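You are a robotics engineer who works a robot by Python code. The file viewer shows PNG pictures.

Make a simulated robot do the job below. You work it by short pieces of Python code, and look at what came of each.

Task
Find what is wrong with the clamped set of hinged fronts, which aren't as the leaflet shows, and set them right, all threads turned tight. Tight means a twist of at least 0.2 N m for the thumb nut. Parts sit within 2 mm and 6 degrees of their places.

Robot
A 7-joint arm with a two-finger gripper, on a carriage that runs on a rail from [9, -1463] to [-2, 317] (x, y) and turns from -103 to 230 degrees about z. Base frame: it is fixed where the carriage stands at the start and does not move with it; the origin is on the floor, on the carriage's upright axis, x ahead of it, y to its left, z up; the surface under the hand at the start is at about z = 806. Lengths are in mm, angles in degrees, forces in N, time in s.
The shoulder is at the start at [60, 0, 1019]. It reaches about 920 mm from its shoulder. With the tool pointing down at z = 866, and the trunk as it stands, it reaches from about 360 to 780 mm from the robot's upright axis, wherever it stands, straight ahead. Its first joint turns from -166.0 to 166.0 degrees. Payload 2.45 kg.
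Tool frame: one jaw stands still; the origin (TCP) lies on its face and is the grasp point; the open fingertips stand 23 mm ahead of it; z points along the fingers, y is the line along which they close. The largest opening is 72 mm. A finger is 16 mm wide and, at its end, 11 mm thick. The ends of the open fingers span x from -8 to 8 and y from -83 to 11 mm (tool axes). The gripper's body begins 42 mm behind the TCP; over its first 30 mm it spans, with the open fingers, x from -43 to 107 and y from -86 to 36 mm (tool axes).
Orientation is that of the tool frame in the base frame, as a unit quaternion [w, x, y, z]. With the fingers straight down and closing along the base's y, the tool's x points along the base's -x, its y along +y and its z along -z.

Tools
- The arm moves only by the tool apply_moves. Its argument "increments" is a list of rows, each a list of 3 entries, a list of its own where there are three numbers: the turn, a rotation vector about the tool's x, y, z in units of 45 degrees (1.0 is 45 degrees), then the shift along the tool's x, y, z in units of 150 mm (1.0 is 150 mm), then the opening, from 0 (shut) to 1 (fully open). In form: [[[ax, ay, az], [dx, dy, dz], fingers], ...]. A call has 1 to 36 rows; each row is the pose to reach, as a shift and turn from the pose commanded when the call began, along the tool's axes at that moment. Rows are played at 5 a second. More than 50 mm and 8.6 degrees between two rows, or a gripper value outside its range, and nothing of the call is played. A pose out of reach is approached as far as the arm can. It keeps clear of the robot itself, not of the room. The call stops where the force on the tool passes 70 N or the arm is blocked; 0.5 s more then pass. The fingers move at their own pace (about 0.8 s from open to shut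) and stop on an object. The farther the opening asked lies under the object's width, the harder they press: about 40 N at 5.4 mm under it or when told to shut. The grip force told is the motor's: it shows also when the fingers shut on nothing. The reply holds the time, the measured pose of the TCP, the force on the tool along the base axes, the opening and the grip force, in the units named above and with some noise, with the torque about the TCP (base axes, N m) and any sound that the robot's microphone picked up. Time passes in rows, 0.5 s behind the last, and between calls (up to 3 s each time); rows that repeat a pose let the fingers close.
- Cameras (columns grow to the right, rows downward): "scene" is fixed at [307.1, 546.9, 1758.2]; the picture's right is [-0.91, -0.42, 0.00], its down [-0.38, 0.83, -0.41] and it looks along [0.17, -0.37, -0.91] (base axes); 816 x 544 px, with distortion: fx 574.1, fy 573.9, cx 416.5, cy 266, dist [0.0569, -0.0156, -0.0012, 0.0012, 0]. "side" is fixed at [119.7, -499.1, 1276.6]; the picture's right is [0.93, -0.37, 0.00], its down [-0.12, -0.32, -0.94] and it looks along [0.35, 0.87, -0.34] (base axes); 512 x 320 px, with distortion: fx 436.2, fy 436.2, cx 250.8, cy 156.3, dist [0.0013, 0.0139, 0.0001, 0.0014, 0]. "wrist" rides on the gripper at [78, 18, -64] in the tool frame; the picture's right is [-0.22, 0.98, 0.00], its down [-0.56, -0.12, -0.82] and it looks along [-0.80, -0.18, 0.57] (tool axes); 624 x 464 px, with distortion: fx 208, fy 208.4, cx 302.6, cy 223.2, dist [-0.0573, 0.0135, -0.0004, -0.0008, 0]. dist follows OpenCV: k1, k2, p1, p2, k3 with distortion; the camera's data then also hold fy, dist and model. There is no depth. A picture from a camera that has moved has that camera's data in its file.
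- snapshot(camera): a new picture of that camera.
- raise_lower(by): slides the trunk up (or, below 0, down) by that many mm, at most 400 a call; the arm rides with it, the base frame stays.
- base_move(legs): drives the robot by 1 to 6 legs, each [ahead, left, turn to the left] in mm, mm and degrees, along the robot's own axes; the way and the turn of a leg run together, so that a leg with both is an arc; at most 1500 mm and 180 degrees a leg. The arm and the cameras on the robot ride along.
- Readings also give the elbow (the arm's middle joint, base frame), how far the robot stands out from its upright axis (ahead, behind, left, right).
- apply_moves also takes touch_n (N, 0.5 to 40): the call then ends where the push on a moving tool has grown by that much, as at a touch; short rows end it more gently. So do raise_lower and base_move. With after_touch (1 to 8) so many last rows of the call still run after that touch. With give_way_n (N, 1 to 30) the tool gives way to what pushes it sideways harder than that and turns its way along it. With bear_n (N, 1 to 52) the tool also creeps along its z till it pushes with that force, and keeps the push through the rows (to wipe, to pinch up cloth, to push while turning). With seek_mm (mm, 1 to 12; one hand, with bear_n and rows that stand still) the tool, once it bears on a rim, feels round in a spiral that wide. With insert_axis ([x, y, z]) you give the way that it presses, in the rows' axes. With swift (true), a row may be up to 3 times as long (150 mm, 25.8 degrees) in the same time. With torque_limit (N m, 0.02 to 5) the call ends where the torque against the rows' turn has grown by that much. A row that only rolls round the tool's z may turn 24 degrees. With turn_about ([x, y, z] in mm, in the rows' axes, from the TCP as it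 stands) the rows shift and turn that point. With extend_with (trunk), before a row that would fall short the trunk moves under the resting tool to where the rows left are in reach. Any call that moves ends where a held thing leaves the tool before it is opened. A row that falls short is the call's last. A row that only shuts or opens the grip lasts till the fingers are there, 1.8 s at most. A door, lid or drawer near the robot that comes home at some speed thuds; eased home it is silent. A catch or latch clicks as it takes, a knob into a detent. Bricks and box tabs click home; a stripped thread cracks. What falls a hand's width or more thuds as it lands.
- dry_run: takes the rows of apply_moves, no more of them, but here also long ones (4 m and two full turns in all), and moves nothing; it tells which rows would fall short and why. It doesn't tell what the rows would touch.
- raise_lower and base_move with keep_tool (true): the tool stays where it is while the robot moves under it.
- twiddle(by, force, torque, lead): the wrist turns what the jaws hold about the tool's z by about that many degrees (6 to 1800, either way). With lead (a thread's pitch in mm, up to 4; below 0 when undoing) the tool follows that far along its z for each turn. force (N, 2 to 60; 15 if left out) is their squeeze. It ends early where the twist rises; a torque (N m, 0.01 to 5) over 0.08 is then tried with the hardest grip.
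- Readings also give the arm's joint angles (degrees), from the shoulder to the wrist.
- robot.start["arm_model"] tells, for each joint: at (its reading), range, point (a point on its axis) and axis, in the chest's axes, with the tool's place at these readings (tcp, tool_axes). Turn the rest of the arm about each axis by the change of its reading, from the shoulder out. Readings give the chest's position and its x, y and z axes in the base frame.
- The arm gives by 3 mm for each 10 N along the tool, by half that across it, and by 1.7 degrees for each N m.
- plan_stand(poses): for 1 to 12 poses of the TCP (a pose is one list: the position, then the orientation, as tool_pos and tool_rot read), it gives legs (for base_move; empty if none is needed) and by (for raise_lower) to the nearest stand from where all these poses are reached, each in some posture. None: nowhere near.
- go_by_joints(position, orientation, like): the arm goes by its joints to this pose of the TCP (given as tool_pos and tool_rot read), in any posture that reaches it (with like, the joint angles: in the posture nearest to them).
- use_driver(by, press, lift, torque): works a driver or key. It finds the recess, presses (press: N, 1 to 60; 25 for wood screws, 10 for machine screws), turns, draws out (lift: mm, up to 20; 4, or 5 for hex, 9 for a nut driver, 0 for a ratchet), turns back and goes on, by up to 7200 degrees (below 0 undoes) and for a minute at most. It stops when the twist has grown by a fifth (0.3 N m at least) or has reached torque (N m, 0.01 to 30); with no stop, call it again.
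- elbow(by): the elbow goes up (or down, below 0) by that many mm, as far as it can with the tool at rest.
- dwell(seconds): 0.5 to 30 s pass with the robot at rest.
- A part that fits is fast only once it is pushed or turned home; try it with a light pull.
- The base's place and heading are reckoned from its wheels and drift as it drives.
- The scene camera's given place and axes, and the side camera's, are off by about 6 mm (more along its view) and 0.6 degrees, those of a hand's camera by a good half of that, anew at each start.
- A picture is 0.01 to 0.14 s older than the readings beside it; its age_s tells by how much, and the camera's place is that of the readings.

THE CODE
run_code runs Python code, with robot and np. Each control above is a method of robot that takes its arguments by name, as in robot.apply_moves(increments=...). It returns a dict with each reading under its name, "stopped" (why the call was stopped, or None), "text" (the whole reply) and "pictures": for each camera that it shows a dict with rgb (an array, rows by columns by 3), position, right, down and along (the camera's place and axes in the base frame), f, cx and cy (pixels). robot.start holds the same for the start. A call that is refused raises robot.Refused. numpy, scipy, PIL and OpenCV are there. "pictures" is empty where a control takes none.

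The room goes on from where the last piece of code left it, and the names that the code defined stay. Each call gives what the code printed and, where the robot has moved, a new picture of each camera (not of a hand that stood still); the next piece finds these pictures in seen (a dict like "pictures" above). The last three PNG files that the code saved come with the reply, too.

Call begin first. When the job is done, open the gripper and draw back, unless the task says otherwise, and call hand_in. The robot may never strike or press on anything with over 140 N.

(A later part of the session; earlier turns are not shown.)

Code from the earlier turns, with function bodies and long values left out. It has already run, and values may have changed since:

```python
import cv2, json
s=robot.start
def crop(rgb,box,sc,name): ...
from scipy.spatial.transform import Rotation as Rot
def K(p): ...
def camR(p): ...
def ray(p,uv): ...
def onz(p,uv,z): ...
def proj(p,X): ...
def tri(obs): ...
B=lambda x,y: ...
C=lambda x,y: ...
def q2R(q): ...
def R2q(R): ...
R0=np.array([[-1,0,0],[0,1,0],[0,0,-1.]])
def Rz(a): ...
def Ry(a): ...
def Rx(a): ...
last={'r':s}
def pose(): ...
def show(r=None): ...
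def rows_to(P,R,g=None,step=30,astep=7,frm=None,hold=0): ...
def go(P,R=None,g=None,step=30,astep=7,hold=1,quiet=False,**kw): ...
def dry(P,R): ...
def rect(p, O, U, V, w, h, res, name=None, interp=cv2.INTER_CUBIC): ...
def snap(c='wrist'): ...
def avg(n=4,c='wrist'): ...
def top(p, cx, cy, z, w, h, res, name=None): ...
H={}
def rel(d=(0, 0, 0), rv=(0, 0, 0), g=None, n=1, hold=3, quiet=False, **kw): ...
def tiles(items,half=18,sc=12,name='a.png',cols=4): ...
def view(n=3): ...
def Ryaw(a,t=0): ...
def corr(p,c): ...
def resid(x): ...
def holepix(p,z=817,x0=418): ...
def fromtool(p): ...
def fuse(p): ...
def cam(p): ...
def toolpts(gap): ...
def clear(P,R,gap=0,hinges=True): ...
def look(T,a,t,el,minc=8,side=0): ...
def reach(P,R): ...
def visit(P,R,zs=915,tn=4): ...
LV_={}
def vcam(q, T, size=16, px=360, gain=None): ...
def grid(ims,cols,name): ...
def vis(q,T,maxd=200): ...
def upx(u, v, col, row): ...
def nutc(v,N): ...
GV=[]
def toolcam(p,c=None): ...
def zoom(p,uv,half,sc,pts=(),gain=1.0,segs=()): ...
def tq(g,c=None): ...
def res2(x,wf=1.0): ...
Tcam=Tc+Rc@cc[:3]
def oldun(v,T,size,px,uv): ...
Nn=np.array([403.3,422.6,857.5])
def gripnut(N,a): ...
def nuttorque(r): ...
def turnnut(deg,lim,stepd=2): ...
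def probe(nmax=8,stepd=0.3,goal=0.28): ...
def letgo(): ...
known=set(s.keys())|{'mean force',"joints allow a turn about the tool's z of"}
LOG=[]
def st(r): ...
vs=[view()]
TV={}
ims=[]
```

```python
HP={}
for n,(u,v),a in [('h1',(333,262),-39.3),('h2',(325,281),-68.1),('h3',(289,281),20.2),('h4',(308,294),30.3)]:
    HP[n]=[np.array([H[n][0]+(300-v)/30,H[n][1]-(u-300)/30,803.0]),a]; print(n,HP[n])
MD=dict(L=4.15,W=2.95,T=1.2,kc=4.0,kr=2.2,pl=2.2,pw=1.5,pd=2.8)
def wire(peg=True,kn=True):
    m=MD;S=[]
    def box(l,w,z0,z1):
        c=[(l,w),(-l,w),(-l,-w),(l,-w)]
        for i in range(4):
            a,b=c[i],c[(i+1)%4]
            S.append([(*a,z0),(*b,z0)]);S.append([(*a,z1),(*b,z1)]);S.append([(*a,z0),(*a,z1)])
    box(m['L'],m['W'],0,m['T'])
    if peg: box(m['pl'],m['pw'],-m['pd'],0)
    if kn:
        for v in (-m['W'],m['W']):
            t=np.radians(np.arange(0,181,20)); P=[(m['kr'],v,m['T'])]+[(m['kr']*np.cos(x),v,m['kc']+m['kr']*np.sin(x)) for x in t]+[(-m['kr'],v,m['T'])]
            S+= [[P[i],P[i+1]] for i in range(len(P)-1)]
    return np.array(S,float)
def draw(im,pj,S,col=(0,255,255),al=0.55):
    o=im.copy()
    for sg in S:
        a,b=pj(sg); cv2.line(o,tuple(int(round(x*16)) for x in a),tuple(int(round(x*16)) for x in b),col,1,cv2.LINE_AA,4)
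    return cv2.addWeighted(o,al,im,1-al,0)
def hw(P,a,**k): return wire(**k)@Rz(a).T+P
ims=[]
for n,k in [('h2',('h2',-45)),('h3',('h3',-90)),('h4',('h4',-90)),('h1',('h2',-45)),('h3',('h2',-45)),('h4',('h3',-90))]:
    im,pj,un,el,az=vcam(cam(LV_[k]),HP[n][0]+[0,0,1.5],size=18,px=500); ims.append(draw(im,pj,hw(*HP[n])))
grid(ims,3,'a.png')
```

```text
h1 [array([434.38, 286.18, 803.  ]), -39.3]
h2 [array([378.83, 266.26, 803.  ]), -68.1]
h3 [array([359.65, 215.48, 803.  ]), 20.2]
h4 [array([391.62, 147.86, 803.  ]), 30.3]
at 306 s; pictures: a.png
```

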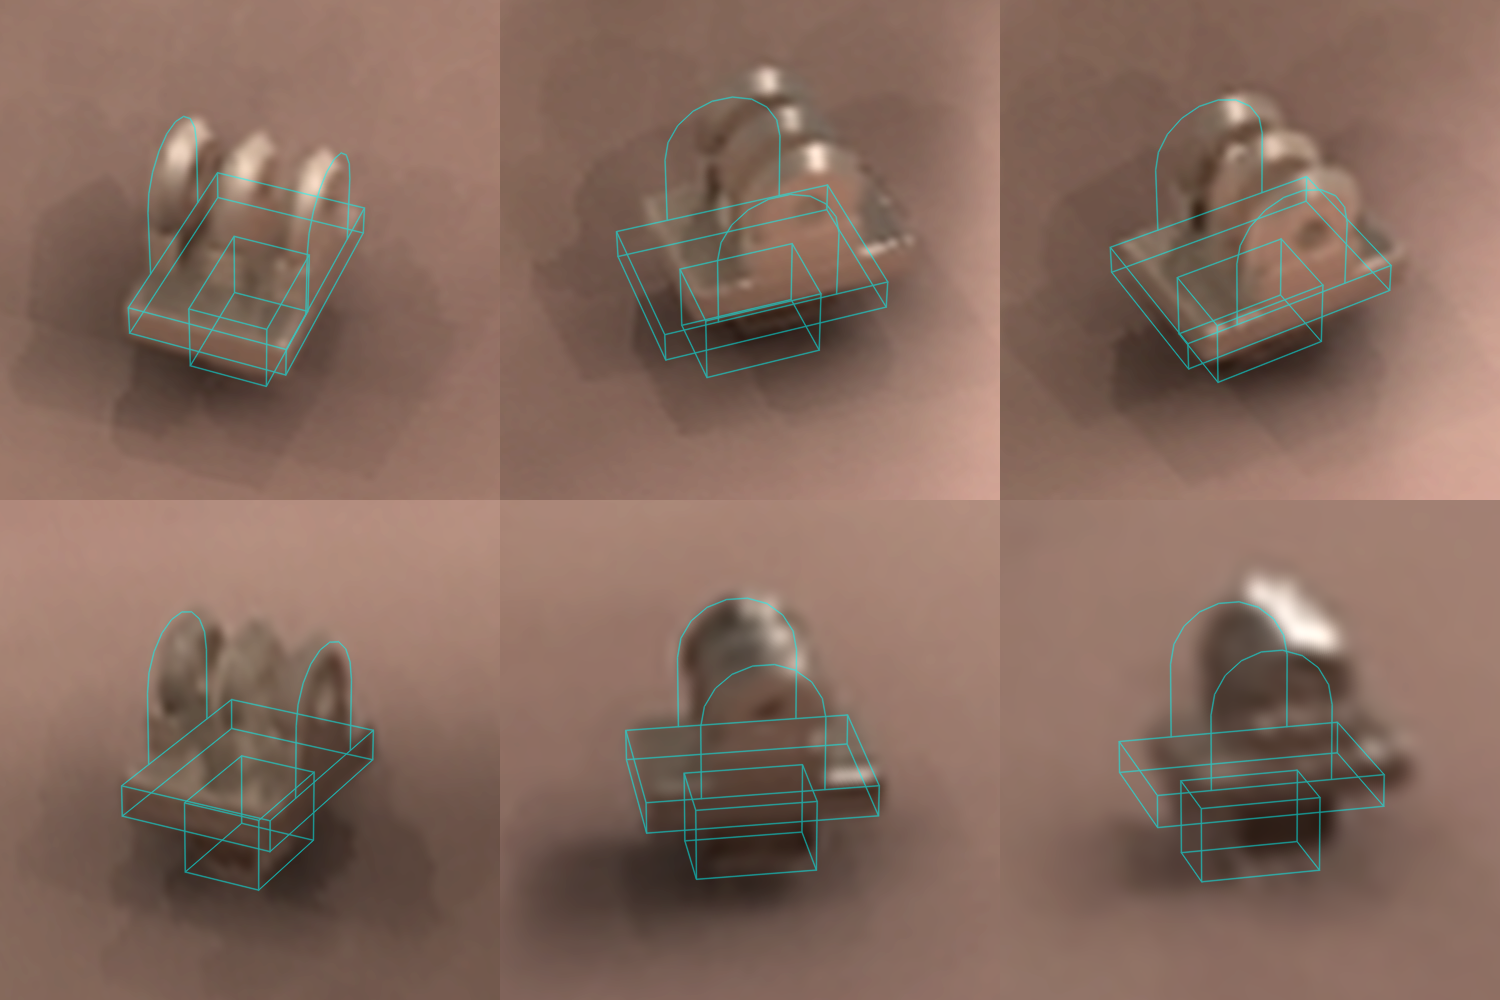

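```python
Rcam=camR(toolcam(GV[0]))
def tpose(v):
    q=cam(v); Rt=camR(q)@Rcam.T; return q['position']-Rt@Tcam,Rt
def intool(v,X):
    P,R=tpose(v); return R.T@(np.array(X)-P)
def ov(v,P,a,size=20,px=600,peg=False,gain=None,raw=True):
    im,pj,un,el,az=vcam(cam(v),P+[0,0,1.5],size=size,px=px,gain=gain)
    o=draw(im,pj,hw(P,a,peg=peg)); return [im,o] if raw else [o]
def shift(v,P,du,dv,size=20,px=600,h=1.2):
    # move the model in the level plane so that it goes du right, dv down in the overlay
    q=cam(v); im,pj,un,el,az=vcam(q,P+[0,0,1.5],size=size,px=px)
    X=P+[0,0,h]; Y=un(pj(X)[0]+[du,dv]); d=Y-q['position']; Y=q['position']+d*(X[2]-q['position'][2])/d[2]
    return Y-[0,0,h]
def hover(n,ztip=815):
    P,a=HP[n]; R=Ryaw(a); T=np.array([P[0],P[1],ztip+23])-R@np.array([4.5,-5.5,0])
    p0,Rp=pose()
    if p0[2]<875: go([p0[0],p0[1],880],Rp,quiet=True,hold=0)
    go([T[0],T[1],880],R,g=13/72,quiet=True)
    go(T+[0,0,8],R,quiet=True,hold=2); go(T,R,step=3,hold=3)
    v=view(5); print('hinge in tool',intool(v,P)); return v
cur='h1'
v=hover(cur); grid(ov(v,*HP[cur]),2,'a.png')
```

```text
t 310.5 pos [438.7, 288.2, 837.7] z [-0.  0. -1.] yaw -39.0 F [1.0, -0.5, -0.4] T [0.0, 0.03, 0.0] gap 12.9 gf 0.0 stop None
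hinge in tool [ 2.18 -4.81 35.3 ]
at 311 s; pictures: scene, wrist, side, a.png
```

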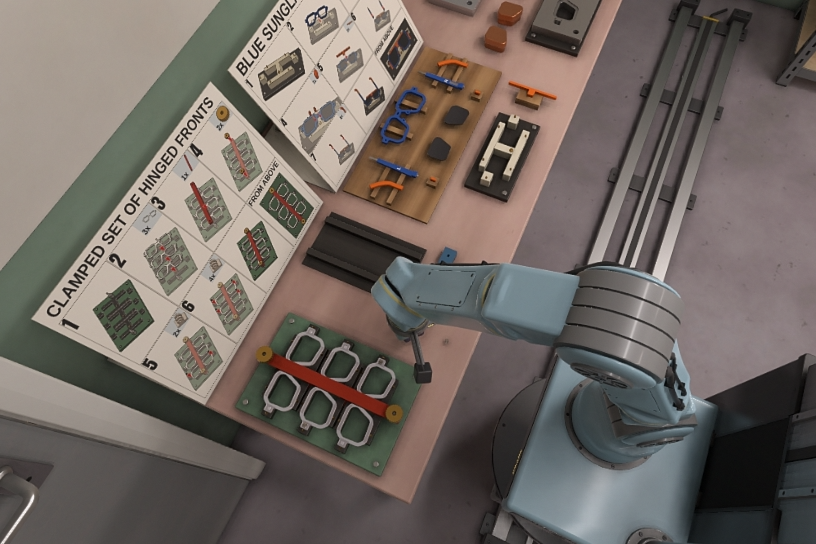

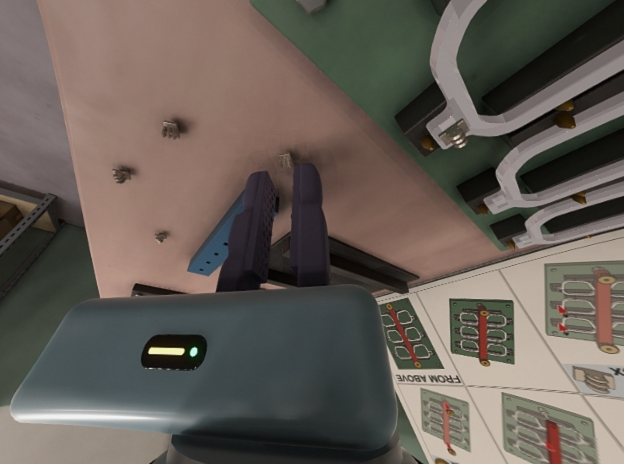

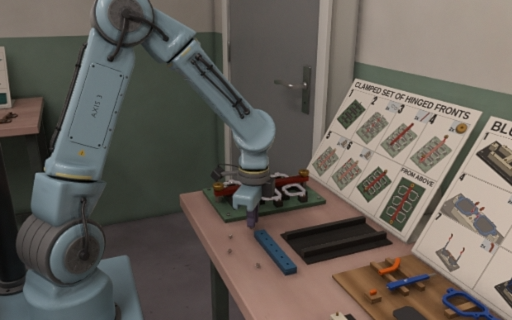

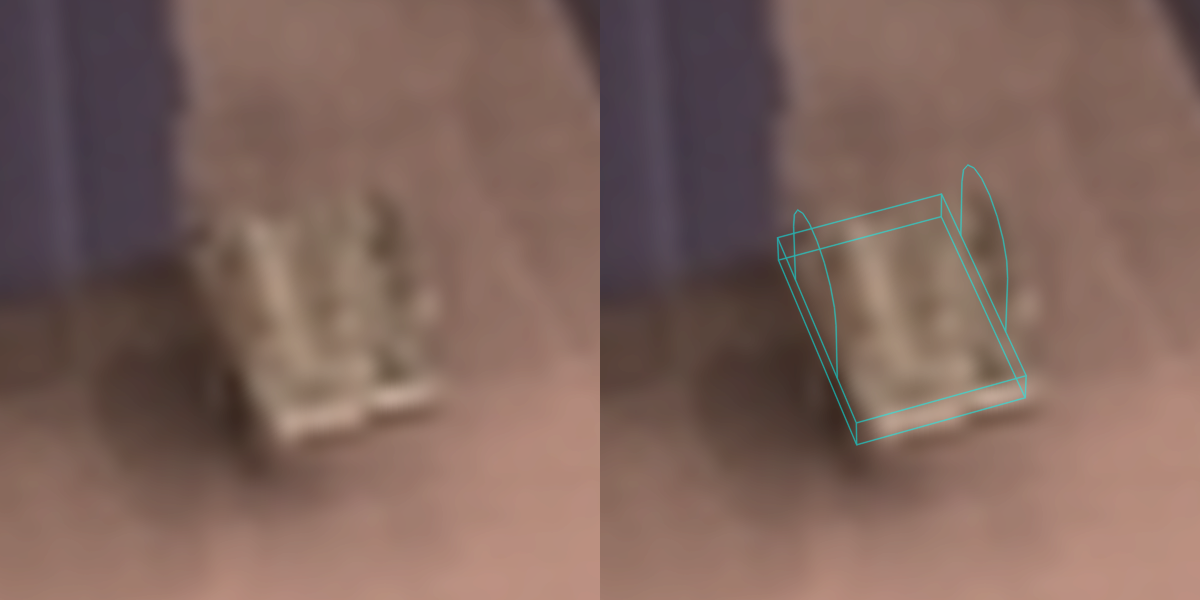

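```python
HP[cur][0]=shift(v,HP[cur][0],14,8); print(intool(v,HP[cur][0]))
def servo(v,X,want,n=None,**kw):
    P,R=tpose(v); d=R@(intool(v,X)-np.array(want,float)); print('move',d, 'tool',R.T@d)
    r=rel(d,n=n or max(2,int(np.linalg.norm(d)/1.5)),hold=3,**kw); return view(5)
v=servo(v,HP[cur][0],[4.5,-5.2,31]); print(intool(v,HP[cur][0]))
grid(ov(v,*HP[cur]),2,'a.png')
```

```text
[ 2.65 -5.14 35.3 ]
move [ 1.47 -1.09 -4.3 ] tool [-1.85  0.06  4.3 ]
t 311.8 pos [442.0, 287.0, 833.3] z [-0.  0. -1.] yaw -39.0 F [0.9, -1.1, -0.3] T [0.03, 0.0, 0.01] gap 12.9 gf 0.0 stop None
[ 5.01 -5.98 30.06]
at 312 s; pictures: scene, wrist, side, a.png
```

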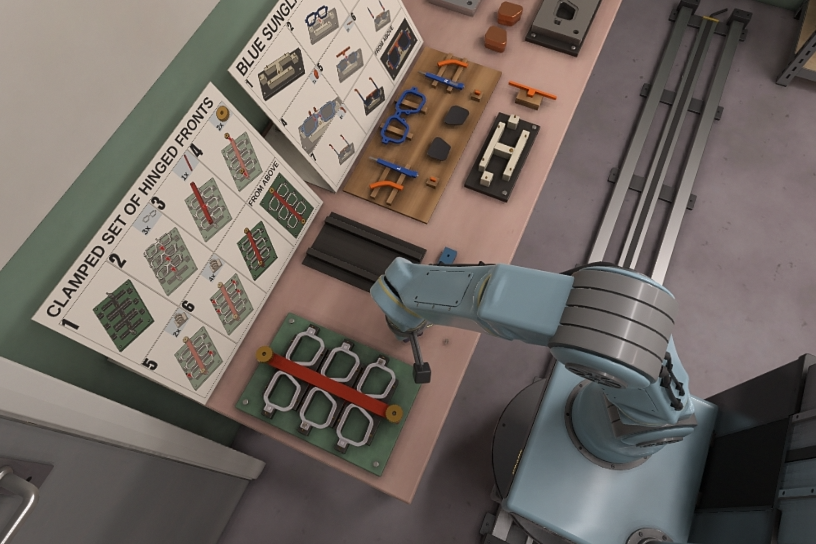

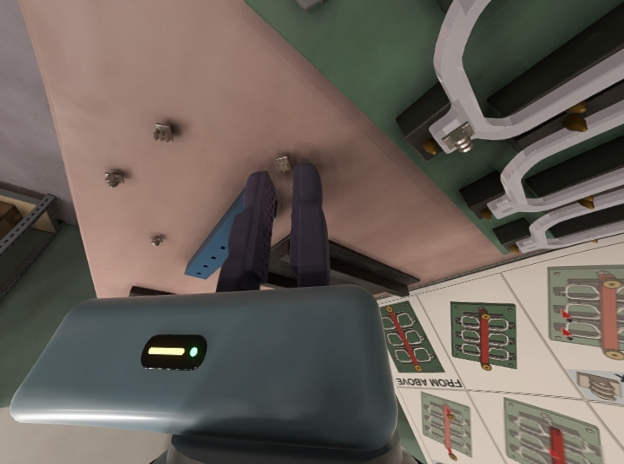

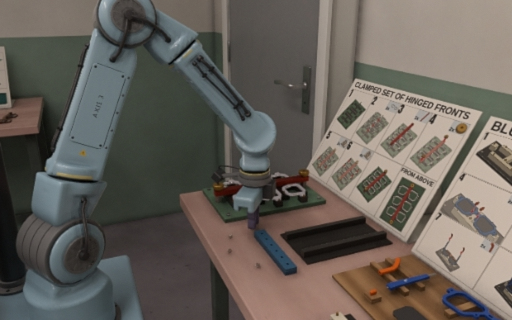

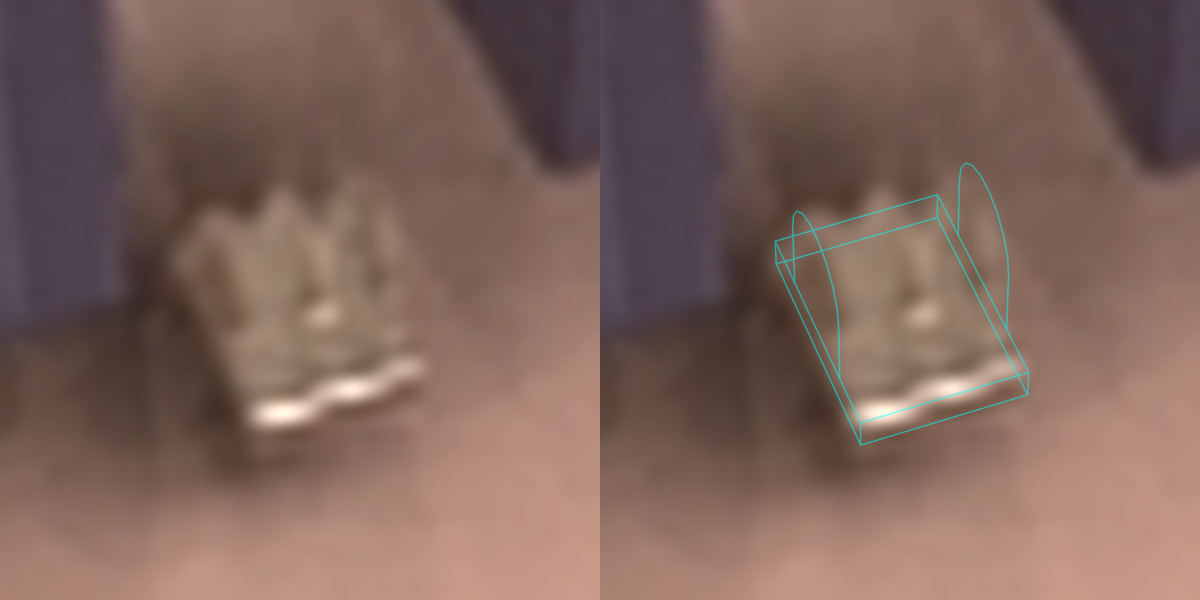

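```python
HP[cur][0]=shift(v,HP[cur][0],-5,-5); print(intool(v,HP[cur][0]))
r=rel([0,0,-12],n=16,hold=0,touch_n=2)
v=view(5); print(tpose(v)[0], intool(v,HP[cur][0]))
ims=ov(v,*HP[cur])
rel([0,0,4.6],n=3); v=view(5); print(tpose(v)[0],intool(v,HP[cur][0]))
grid(ims+ov(v,*HP[cur]),2,'a.png')
```

```text
[ 4.75 -5.9  30.06]
  ** stopped in row 16 the force on the tool changed by as much as was asked; the commanded pose now lies on the row's line, as far along as the tool got
t 315.5 pos [442.4, 287.8, 822.8] z [-0.  0. -1.] yaw -39.0 F [-1.0, 0.3, 0.1] T [0.02, 0.01, -0.03] gap 12.9 gf 0.0 stop stopped in row 16: the force on the tool changed by as much as was asked; the commanded pose now lies on the row's line, as far along as the tool got
[441.77 288.38 822.6 ] [ 4.5  -6.66 19.6 ]
t 316.7 pos [442.3, 287.1, 828.4] z [-0.  0. -1.] yaw -39.0 F [0.0, -0.1, -0.8] T [-0.02, 0.02, -0.01] gap 12.9 gf 0.0 stop None
[441.37 287.52 828.57] [ 4.71 -5.77 25.56]
at 317 s; pictures: scene, wrist, side, a.png
```

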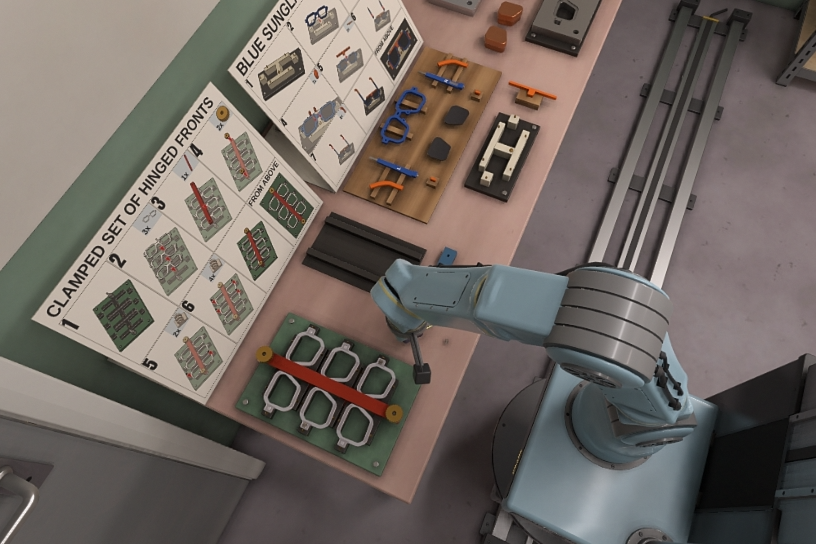

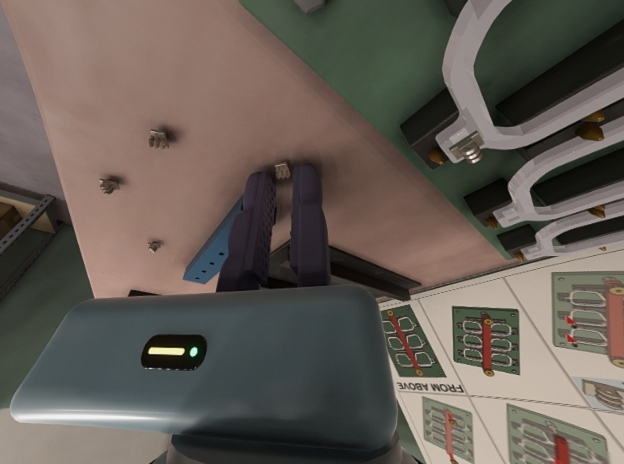

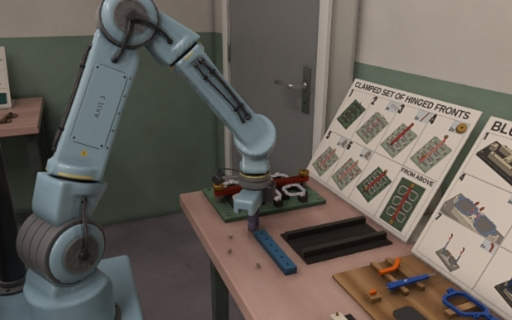

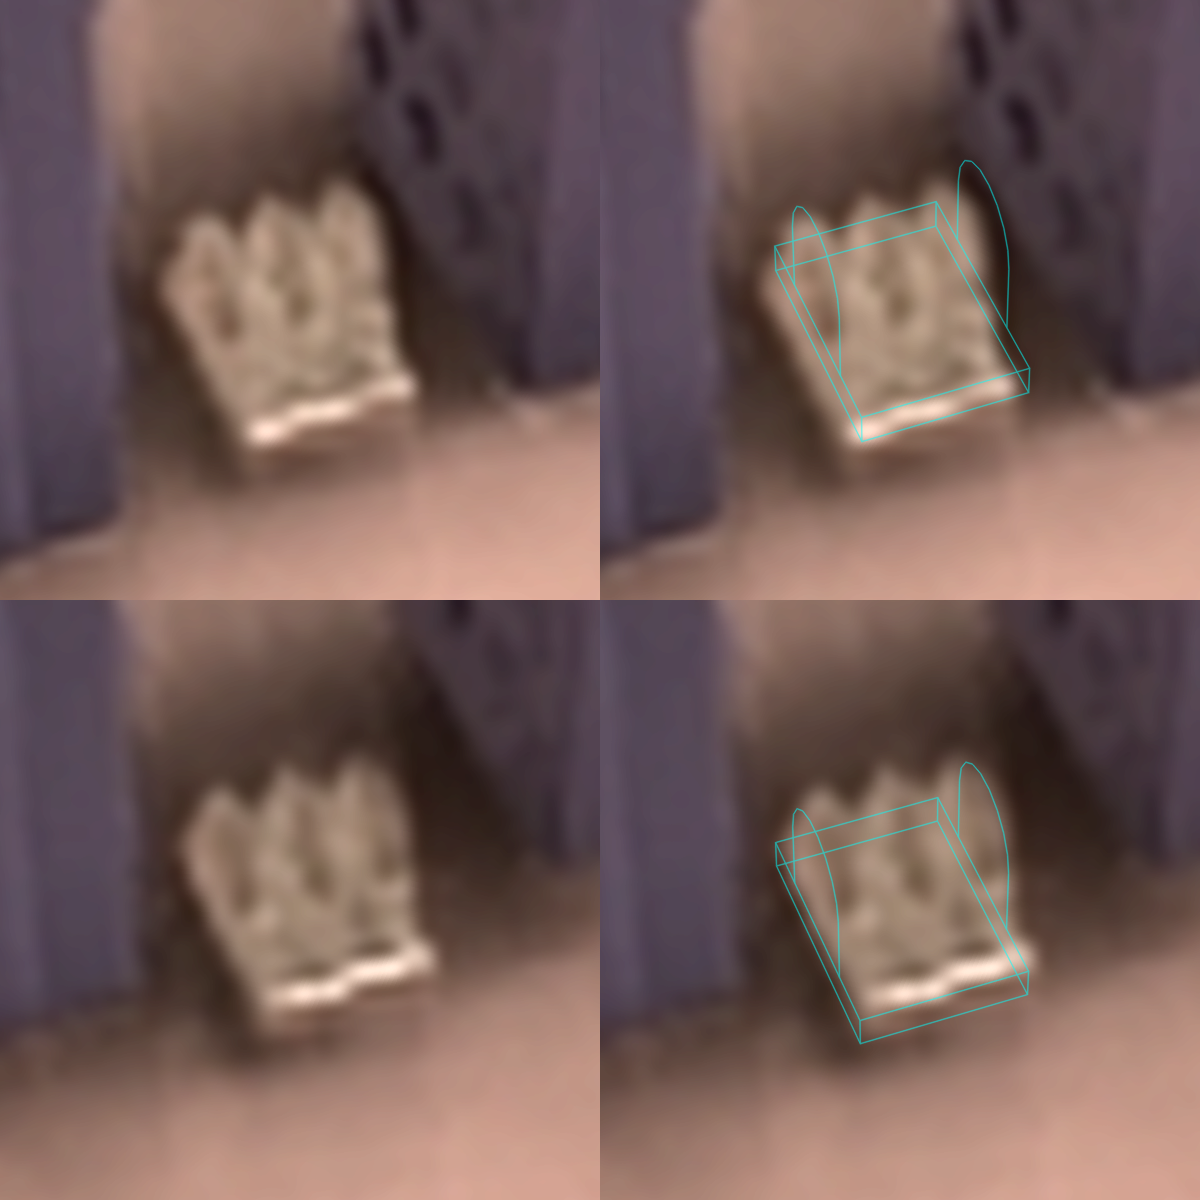

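```python
def relt(d=(0,0,0),**kw): return rel(pose()[1]@np.array(d,float),**kw)
def tc(v):
    return toolcam(v)
def tv(v,Pt,yaw=0,size=20,px=600,peg=False,gain=None,Pview=None,pitch=0):
    # picture in tool axes (turned upright: X=-x, Y=y, Z=-z); Pt = hinge plate bottom centre in tool coordinates
    q=toolcam(v); F=np.diag([-1,1,-1.]); q['position']=F@q['position']
    for k in ('right','down','along'): q[k]=F@q[k]
    P=F@np.array(Pt,float); Pv=F@np.array(Pview if Pview is not None else [4.5,-3,23.2])
    im,pj,un,el,az=vcam(q,Pv,size=size,px=px,gain=gain)
    return [im,draw(im,pj,wire(peg=peg)@(Rz(yaw)@Ry(pitch)).T+P)]
relt([0,-2.4,0],n=4); v=view(5)
grid(tv(v,[4.7,-3.6,24.7]),2,'a.png')
```

```text
t 318.5 pos [440.0, 285.4, 829.2] z [-0.  0. -1.] yaw -39.0 F [0.6, 0.2, 0.9] T [0.02, 0.01, -0.01] gap 12.9 gf 0.1 stop None
at 319 s; pictures: scene, wrist, side, a.png
```

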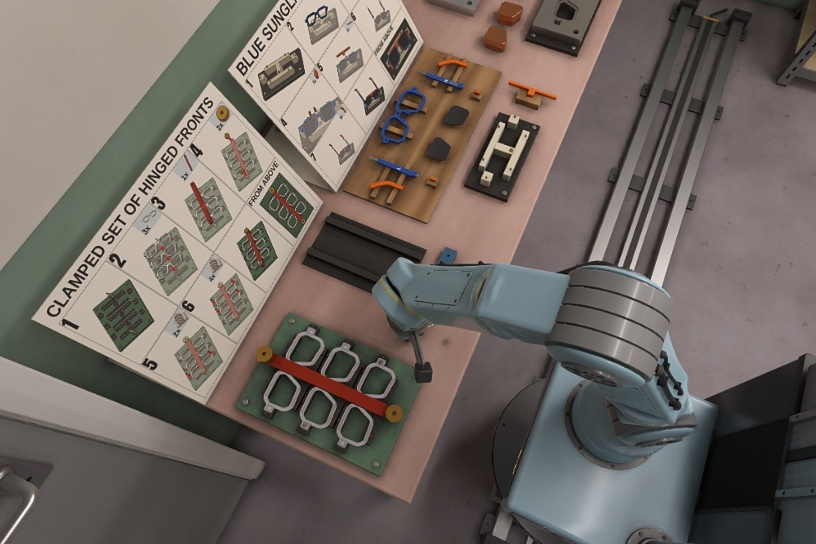

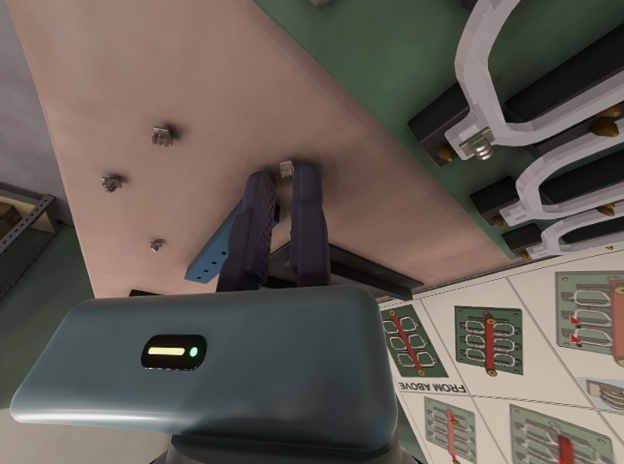

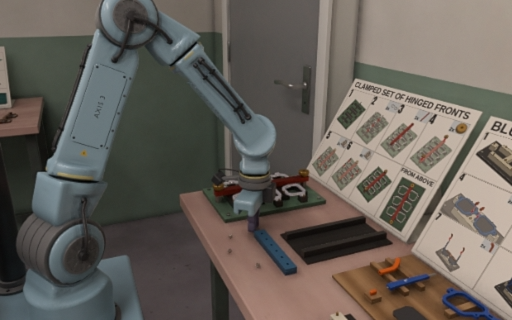

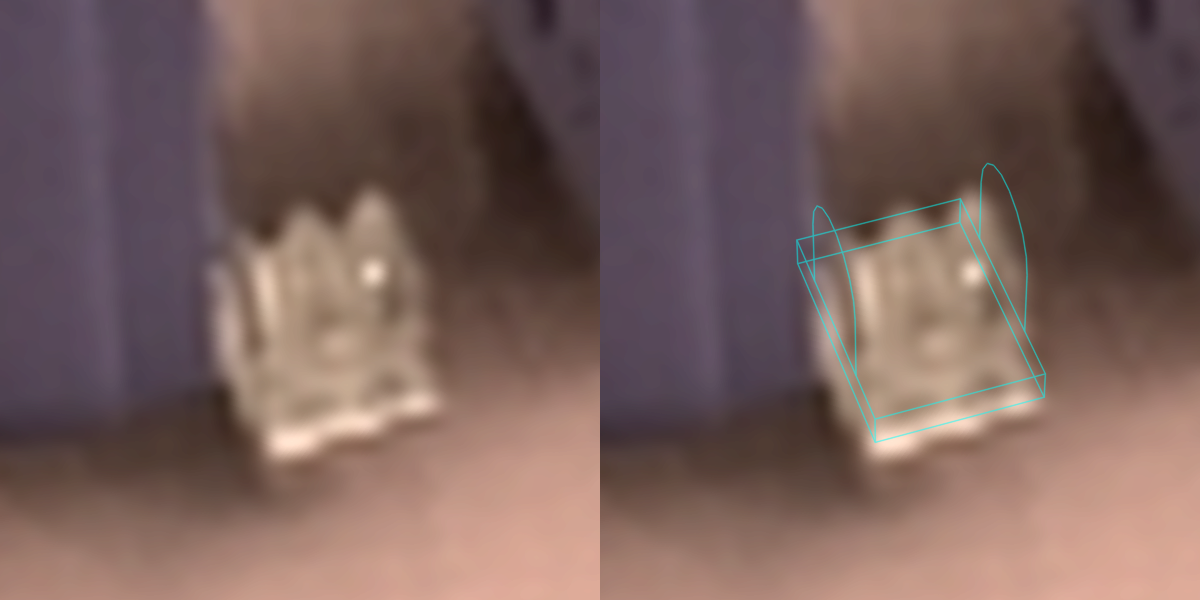

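```python
def und(p,uv):
    return cv2.undistortPointsIter(np.array(uv,float).reshape(-1,1,2),K(p),np.array(p['dist'],float),None,None,(3,50,1e-9))[:,0]
def gray(v):
    g=cv2.cvtColor(v['rgb'],cv2.COLOR_RGB2GRAY).astype(np.float32); g=np.log(g+12)
    g=cv2.GaussianBlur(g,(0,0),0.8)-cv2.GaussianBlur(g,(0,0),8)
    return np.clip(128+g*130,0,255).astype(np.uint8)
GM=np.full((464,624),255,np.uint8)
cv2.fillPoly(GM,[np.array([(0,464),(0,370),(65,285),(200,275),(225,190),(245,150),(335,145),(345,270),(395,272),(412,340),(412,464)])],0)
GM[:8]=0;GM[-8:]=0;GM[:,:8]=0;GM[:,-8:]=0
class Trk:
    def __init__(s,v):
        s.g=gray(v); s.p=cv2.goodFeaturesToTrack(s.g,220,0.03,9,mask=GM,blockSize=5)[:,0]
        s.n=np.c_[und(v,s.p),np.ones(len(s.p))]; s.v=[v]; s.o=[s.n[:,:2]]; s.ok=[np.ones(len(s.p),bool)]
        s.q=[cam(v)]; s.rho=np.full(len(s.p),1/180.); s.x=np.zeros((1,6))
    def campose(s,j,x=None):
        x=s.x[j] if x is None else x; q=s.q[j]
        return q['position']+x[:3], Rot.from_rotvec(x[3:],degrees=True).as_matrix()@camR(q)
    def pred(s,j,x0,xj,rho):
        C0,R0_=s.campose(0,x0); C,R=s.campose(j,xj)
        c=(s.n@R0_.T+rho[:,None]*(C0-C))@R; return c[:,:2]/c[:,2:]
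    def add(s,v,solve=True):
        s.v.append(v); s.q.append(cam(v)); s.x=np.vstack([s.x,np.zeros(6)]); j=len(s.v)-1
        n=s.pred(j,s.x[0],s.x[j],s.rho)
        guess=cv2.projectPoints(np.c_[n,np.ones(len(n))],np.zeros(3),np.zeros(3),K(v),np.array(v['dist'],float))[0].astype(np.float32)
        g=gray(v); kw=dict(winSize=(13,13),maxLevel=2,criteria=(3,50,0.001),flags=cv2.OPTFLOW_USE_INITIAL_FLOW)
        p0=s.p.reshape(-1,1,2).astype(np.float32)
        p1,st1,_=cv2.calcOpticalFlowPyrLK(s.g,g,p0,guess.copy(),**kw)
        pb,st2,_=cv2.calcOpticalFlowPyrLK(g,s.g,p1,p0.copy(),**kw)
        p1=p1[:,0]; pi=np.clip(p1.round().astype(int),0,[623,463])
        ok=(st1[:,0]>0)&(st2[:,0]>0)&(np.linalg.norm(pb-p0,axis=2)[:,0]<0.3)&(GM[pi[:,1],pi[:,0]]>0)
        s.o.append(und(v,p1)); s.ok.append(ok)
        if solve: s.solve()
    def solve(s):
        N=len(s.p); M=len(s.v); sig=np.array([.4,.4,.4,.08,.08,.08])
        for it in range(12):
            A=np.zeros((6*M+N,6*M+N)); b=np.zeros(6*M+N); errs=[]
            for j in range(1,M):
                f0=s.pred(j,s.x[0],s.x[j],s.rho); r=(f0-s.o[j])*208; e=np.linalg.norm(r,axis=1)
                base=np.linalg.norm(s.q[j]['position']-s.q[0]['position']); sg=0.08+0.012*base
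                c=sg*max(1.5,20/(1+it)**1.5); w=s.ok[j]/(1+(e/c)**2)/sg**2; errs.append(np.median(e[s.ok[j]]))
                J=np.zeros((N,2,6*M+N))
                for k in range(6):
                    d=np.zeros(6); d[k]=1e-3
                    J[:,:,k]=(s.pred(j,s.x[0]+d,s.x[j],s.rho)-f0)*208/1e-3
                    J[:,:,6*j+k]=(s.pred(j,s.x[0],s.x[j]+d,s.rho)-f0)*208/1e-3
                J[np.arange(N),:,6*M+np.arange(N)]=(s.pred(j,s.x[0],s.x[j],s.rho+1e-6)-f0)*208/1e-6
                J=J.reshape(2*N,-1); W=np.repeat(w,2); A+=J.T@(J*W[:,None]); b+=J.T@(W*r.ravel())
            pw=np.r_[np.tile(1/sig**2,M),np.full(N,1/0.02**2)]; pr=np.r_[s.x.ravel(),s.rho-1/180.]
            A+=np.diag(pw); b+=pw*pr; d=-np.linalg.solve(A,b)
            s.x=s.x+d[:6*M].reshape(-1,6); s.rho=s.rho+d[6*M:]
        s.errs=np.array(errs)
    def tool(s,j=-1):
        j=j%len(s.v); C,R=s.campose(j); Rt=R@Rcam.T; return C-Rt@Tcam,Rt
    def cam(s,j=-1):
        j=j%len(s.v); C,R=s.campose(j); q=dict(s.q[j]); q['position']=C; q['right'],q['down'],q['along']=R.T; return q
    def tip(s,j=-1,Pt=(4.5,-3,25)):
        P,R=s.tool(j); return P+R@np.array(Pt,float)
T=Trk(v); cmds=[np.zeros(3)]
for d in [(0,1.5,0),(0,0,-12),(0,0,6),(0,0,5),(0.5,0,0),(0.5,0,0),(-0.5,0,0),(-0.5,0,0),(0,0.4,0),(0,-0.4,0),(0,0,0.5)]:
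    relt(d,n=3,quiet=True); T.add(view(4),solve=len(T.v)<4); cmds.append(cmds[-1]+d)
T.solve(); print(T.errs,[o.sum() for o in T.ok])
Rr=T.tool(0)[1]
for j in range(len(T.v)):
    print(cmds[j],'| vis',Rr.T@(T.tip(j)-T.tip(0)),'| tool',Rr.T@(T.v[j]['tp']-T.tool(0)[0]),'| rot',Rot.from_matrix(Rr.T@T.tool(j)[1]).as_rotvec(degrees=True))
print(T.tool(0)[0])
```

```text
[0.07 0.24 0.15 0.08 0.08 0.07 0.07 0.07 0.07 0.07 0.07] [np.int64(167), np.int64(167), np.int64(144), np.int64(157), np.int64(166), np.int64(166), np.int64(162), np.int64(162), np.int64(163), np.int64(163), np.int64(163), np.int64(163)]
[0. 0. 0.] | vis [0. 0. 0.] | tool [ 0.28  0.31 -1.09] | rot [0. 0. 0.]
[0.  1.5 0. ] | vis [0.51 1.38 0.05] | tool [ 0.73  0.07 -0.09] | rot [ 0.   -0.    0.02]
[  0.    1.5 -12. ] | vis [  0.44   1.22 -11.71] | tool [ -0.47   1.12 -11.79] | rot [-0.01  0.01  0.03]
[ 0.   1.5 -6. ] | vis [ 1.32  1.53 -5.74] | tool [ 0.96  1.46 -6.28] | rot [0.01 0.02 0.02]
[ 0.   1.5 -1. ] | vis [ 0.85  1.43 -1.09] | tool [-0.45  1.16 -0.39] | rot [0.01 0.   0.02]
[ 0.5  1.5 -1. ] | vis [ 0.83  1.46 -1.14] | tool [-0.45  1.16 -0.49] | rot [ 0.   -0.    0.02]
[ 1.   1.5 -1. ] | vis [ 1.71  1.9  -1.12] | tool [ 2.34  1.74 -1.37] | rot [-0.   -0.    0.02]
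[ 0.5  1.5 -1. ] | vis [ 1.7  1.9 -1.1] | tool [ 2.34  1.74 -1.37] | rot [-0.   -0.    0.02]
[ 0.   1.5 -1. ] | vis [ 1.7  1.9 -1.1] | tool [ 2.34  1.74 -1.37] | rot [-0.   -0.    0.02]
[ 0.   1.9 -1. ] | vis [ 1.71  1.91 -1.1 ] | tool [ 2.34  1.74 -1.37] | rot [-0.   -0.    0.02]
[ 0.   1.5 -1. ] | vis [ 1.71  1.9  -1.1 ] | tool [ 2.34  1.74 -1.37] | rot [ 0.   -0.    0.02]
[ 0.   1.5 -0.5] | vis [ 1.7   1.9  -1.11] | tool [ 2.34  1.74 -1.37] | rot [-0.   -0.    0.02]
[440.02 284.99 828.11]
at 333 s; pictures: scene, wrist, side
```

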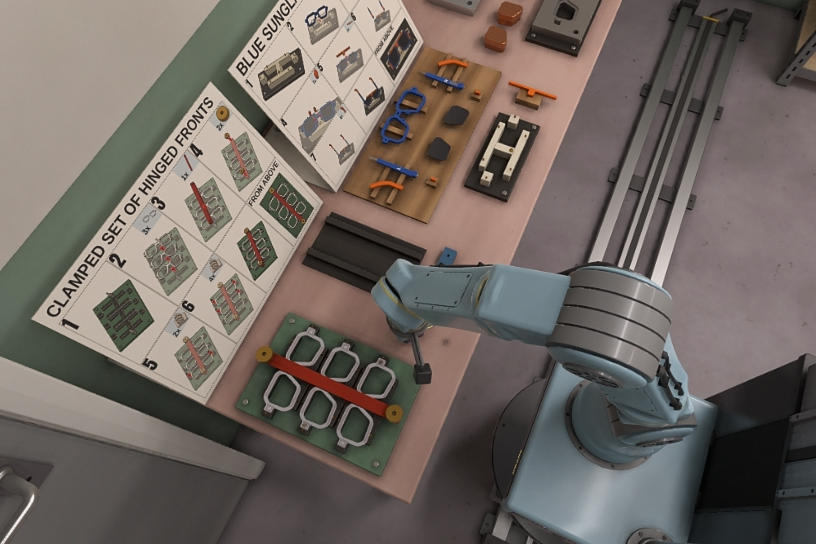

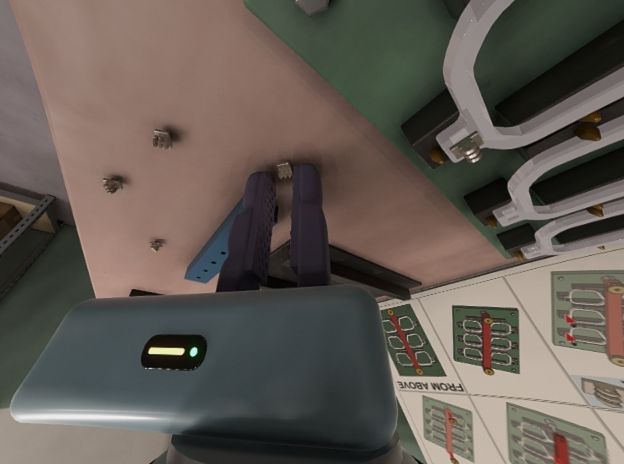

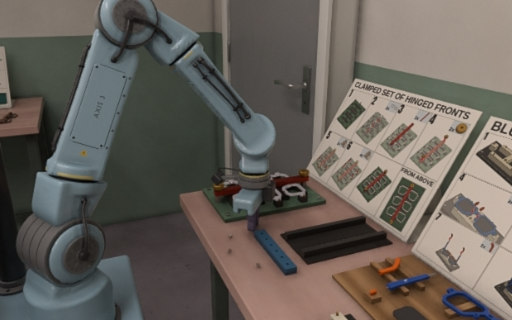

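```python
known|={'stopped in row %d'%i for i in range(40)}
r=rel([0,0,-9],n=12,hold=0,touch_n=2)
r=rel([0,0,-0.8],hold=3)
T.add(view(4)); jt=len(T.v)-1; print(T.tool()[0],T.errs[-1])
grid(tv(T.v[-1],[4.5,-5.5,20.1]),2,'a.png')
```

```text
t 335.2 pos [439.6, 286.9, 822.5] z [-0.  0. -1.] yaw -39.0 F [0.0, 0.0, 0.2] T [-0.02, -0.01, 0.01] gap 12.9 gf 0.0 stop stopped in row 9: the force on the tool changed by as much as was asked; the commanded pose now lies on the row's line, as far along as the tool got
t 336.0 pos [439.6, 286.9, 822.5] z [-0.  0. -1.] yaw -39.0 F [-0.4, 0.4, 0.8] T [-0.01, 0.0, -0.01] gap 12.9 gf 0.1 stop None
[440.27 287.11 823.42] 0.13086417164103387
at 336 s; pictures: scene, wrist, side, a.png
```

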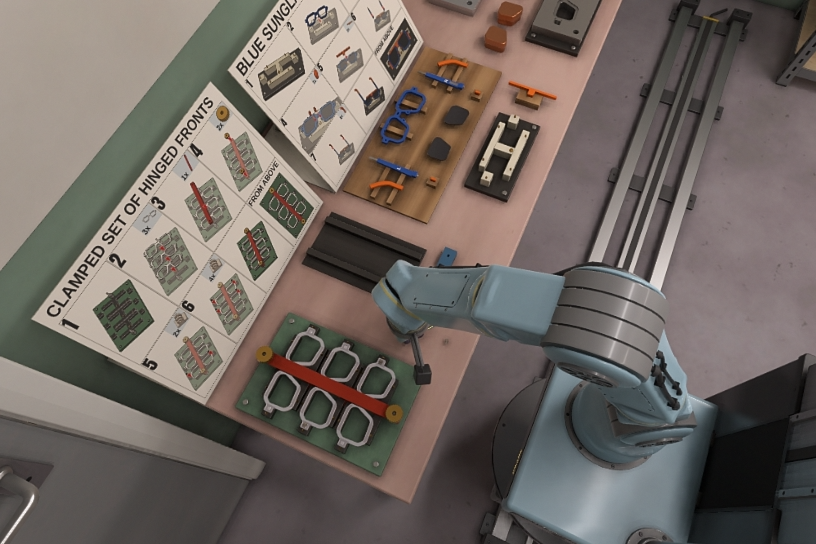

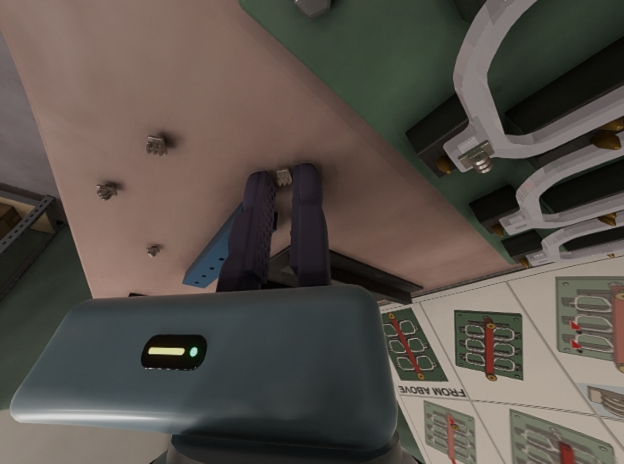

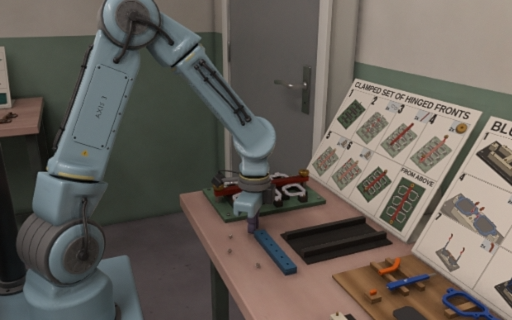

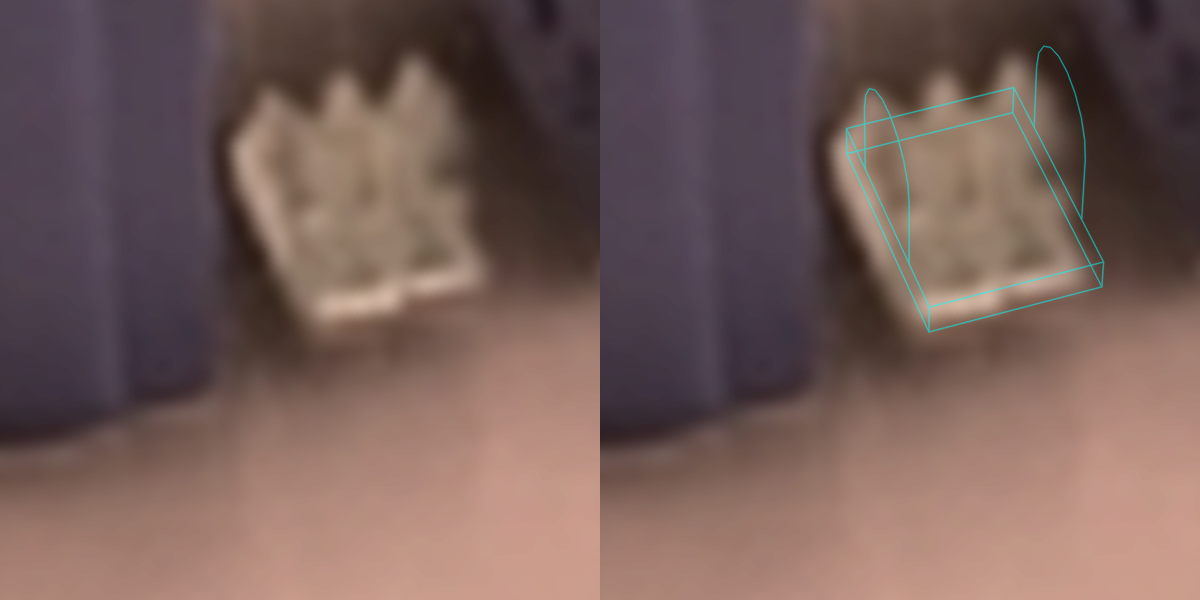

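```python
F_=np.diag([-1,1,-1.])
def tshift(Pt,du,dv,size=20,px=600,Pview=(4.5,-3,23.2),h=1.2):
    q=toolcam(GV[0]); q['position']=F_@q['position']
    for k in ('right','down','along'): q[k]=F_@q[k]
    im,pj,un,el,az=vcam(q,F_@np.array(Pview),size=size,px=px)
    X=F_@np.array(Pt,float)+[0,0,h]; Y=un(pj(X)[0]+[du,dv]); d=Y-q['position']; Y=q['position']+d*(X[2]-q['position'][2])/d[2]
    return F_@(Y-[0,0,h])
def inT(T,X,j=-1):
    P,R=T.tool(j); return R.T@(X-P)
Pt=tshift([4.5,-5.5,20.4],-17,-1); print(Pt)
anchor=(jt,Pt)
def tgt(T,anchor): return T.tip(*anchor)
def step(T,anchor,want,gain=1.0,n=3,**kw):
    e=inT(T,tgt(T,anchor))-np.array(want,float)
    r=relt(e*gain,n=n,quiet=True,**kw); T.add(view(4)); now=inT(T,tgt(T,anchor)); print('cmd',e*gain,'-> now',now,'F',r['contact_force']); return now
now=step(T,anchor,[4.5,-4.6,24.6])
now=step(T,anchor,[4.5,-3.6,24.6])
grid(tv(T.v[-1],now),2,'a.png')
```

```text
[ 4.28 -4.99 20.4 ]
cmd [-0.22 -0.39 -4.2 ] -> now [ 4.23 -4.95 24.18] F [0.6, 0.5, 0.4]
cmd [-0.27 -1.35 -0.42] -> now [ 5.13 -3.35 24.22] F [-0.5, -0.1, -0.4]
at 339 s; pictures: scene, wrist, side, a.png
```

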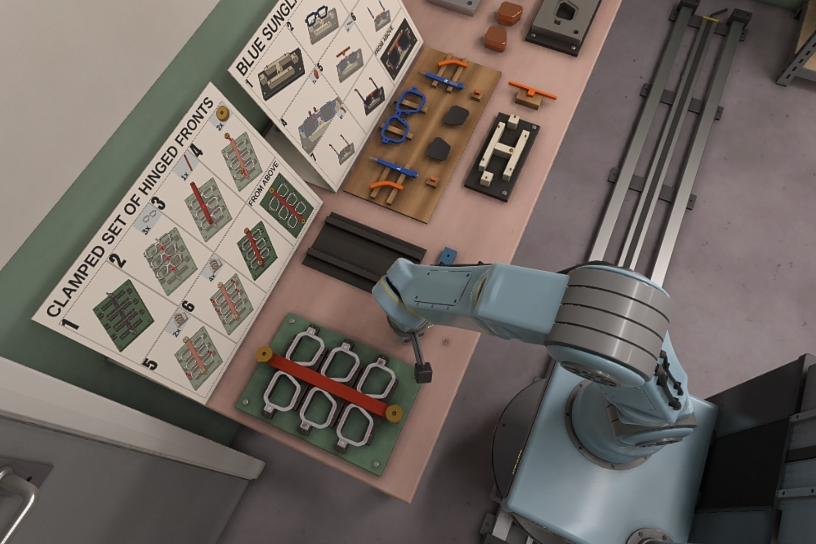

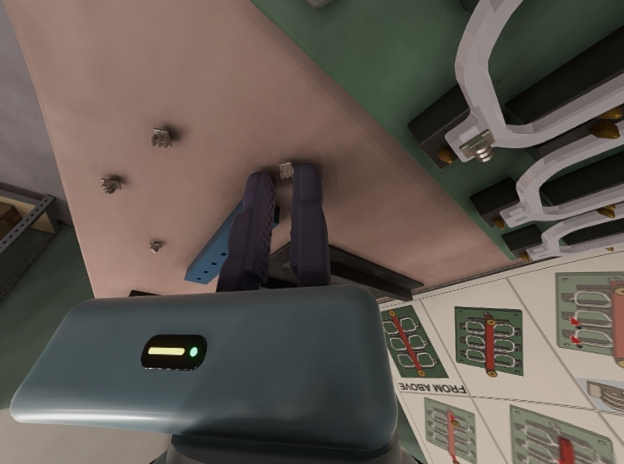

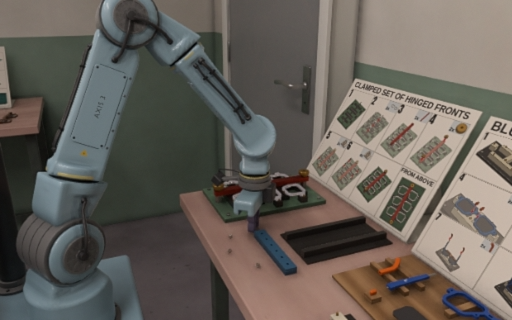

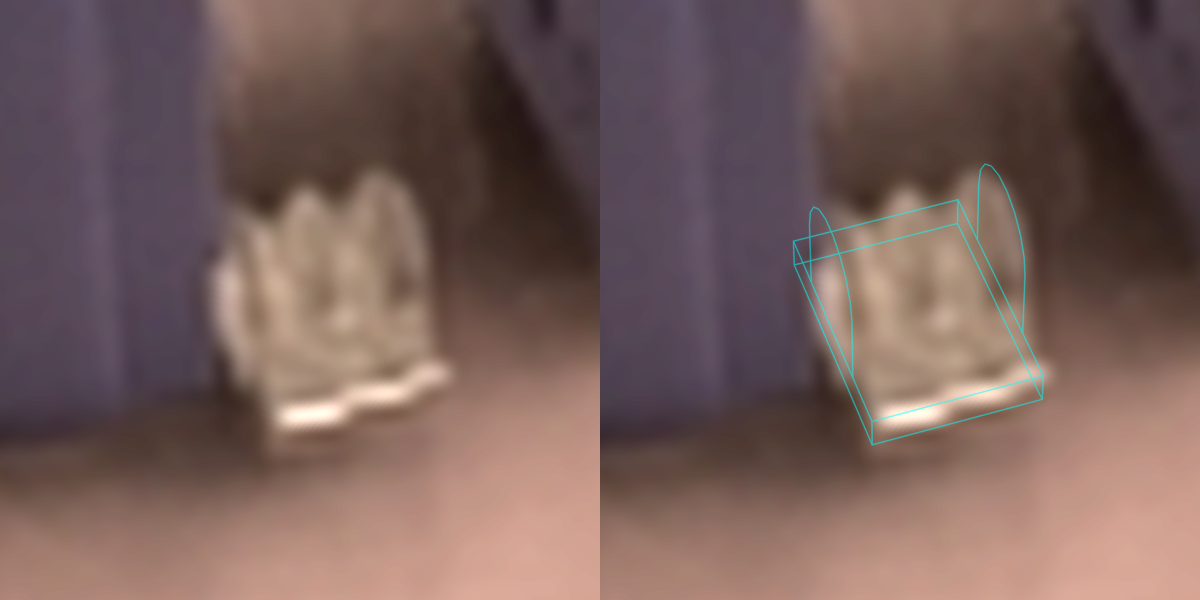

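```python
rel(g=8/72,hold=2); rel(g=0,hold=4); va=view(5)
rel([0,0,15],n=5); vb=view(5)
grid(tv(va,[5.1,-2.8,24.2])+tv(vb,[5.1,-2.8,24.2],peg=True),2,'a.png')
```

```text
t 339.6 pos [441.4, 285.7, 826.9] z [-0.  0. -1.] yaw -39.4 F [0.0, 0.1, -0.1] T [-0.04, -0.01, 0.01] gap 7.5 gf 0.2 stop None
t 341.2 pos [441.4, 285.7, 826.9] z [-0.  0. -1.] yaw -39.4 F [0.5, 0.1, 0.1] T [-0.01, -0.01, 0.0] gap 6.0 gf 39.2 stop None
t 342.9 pos [440.0, 285.4, 842.5] z [-0.  0. -1.] yaw -39.4 F [-0.5, 0.0, -0.1] T [-0.02, 0.01, 0.02] gap 6.0 gf 39.3 stop None
at 343 s; pictures: scene, wrist, side, a.png
```

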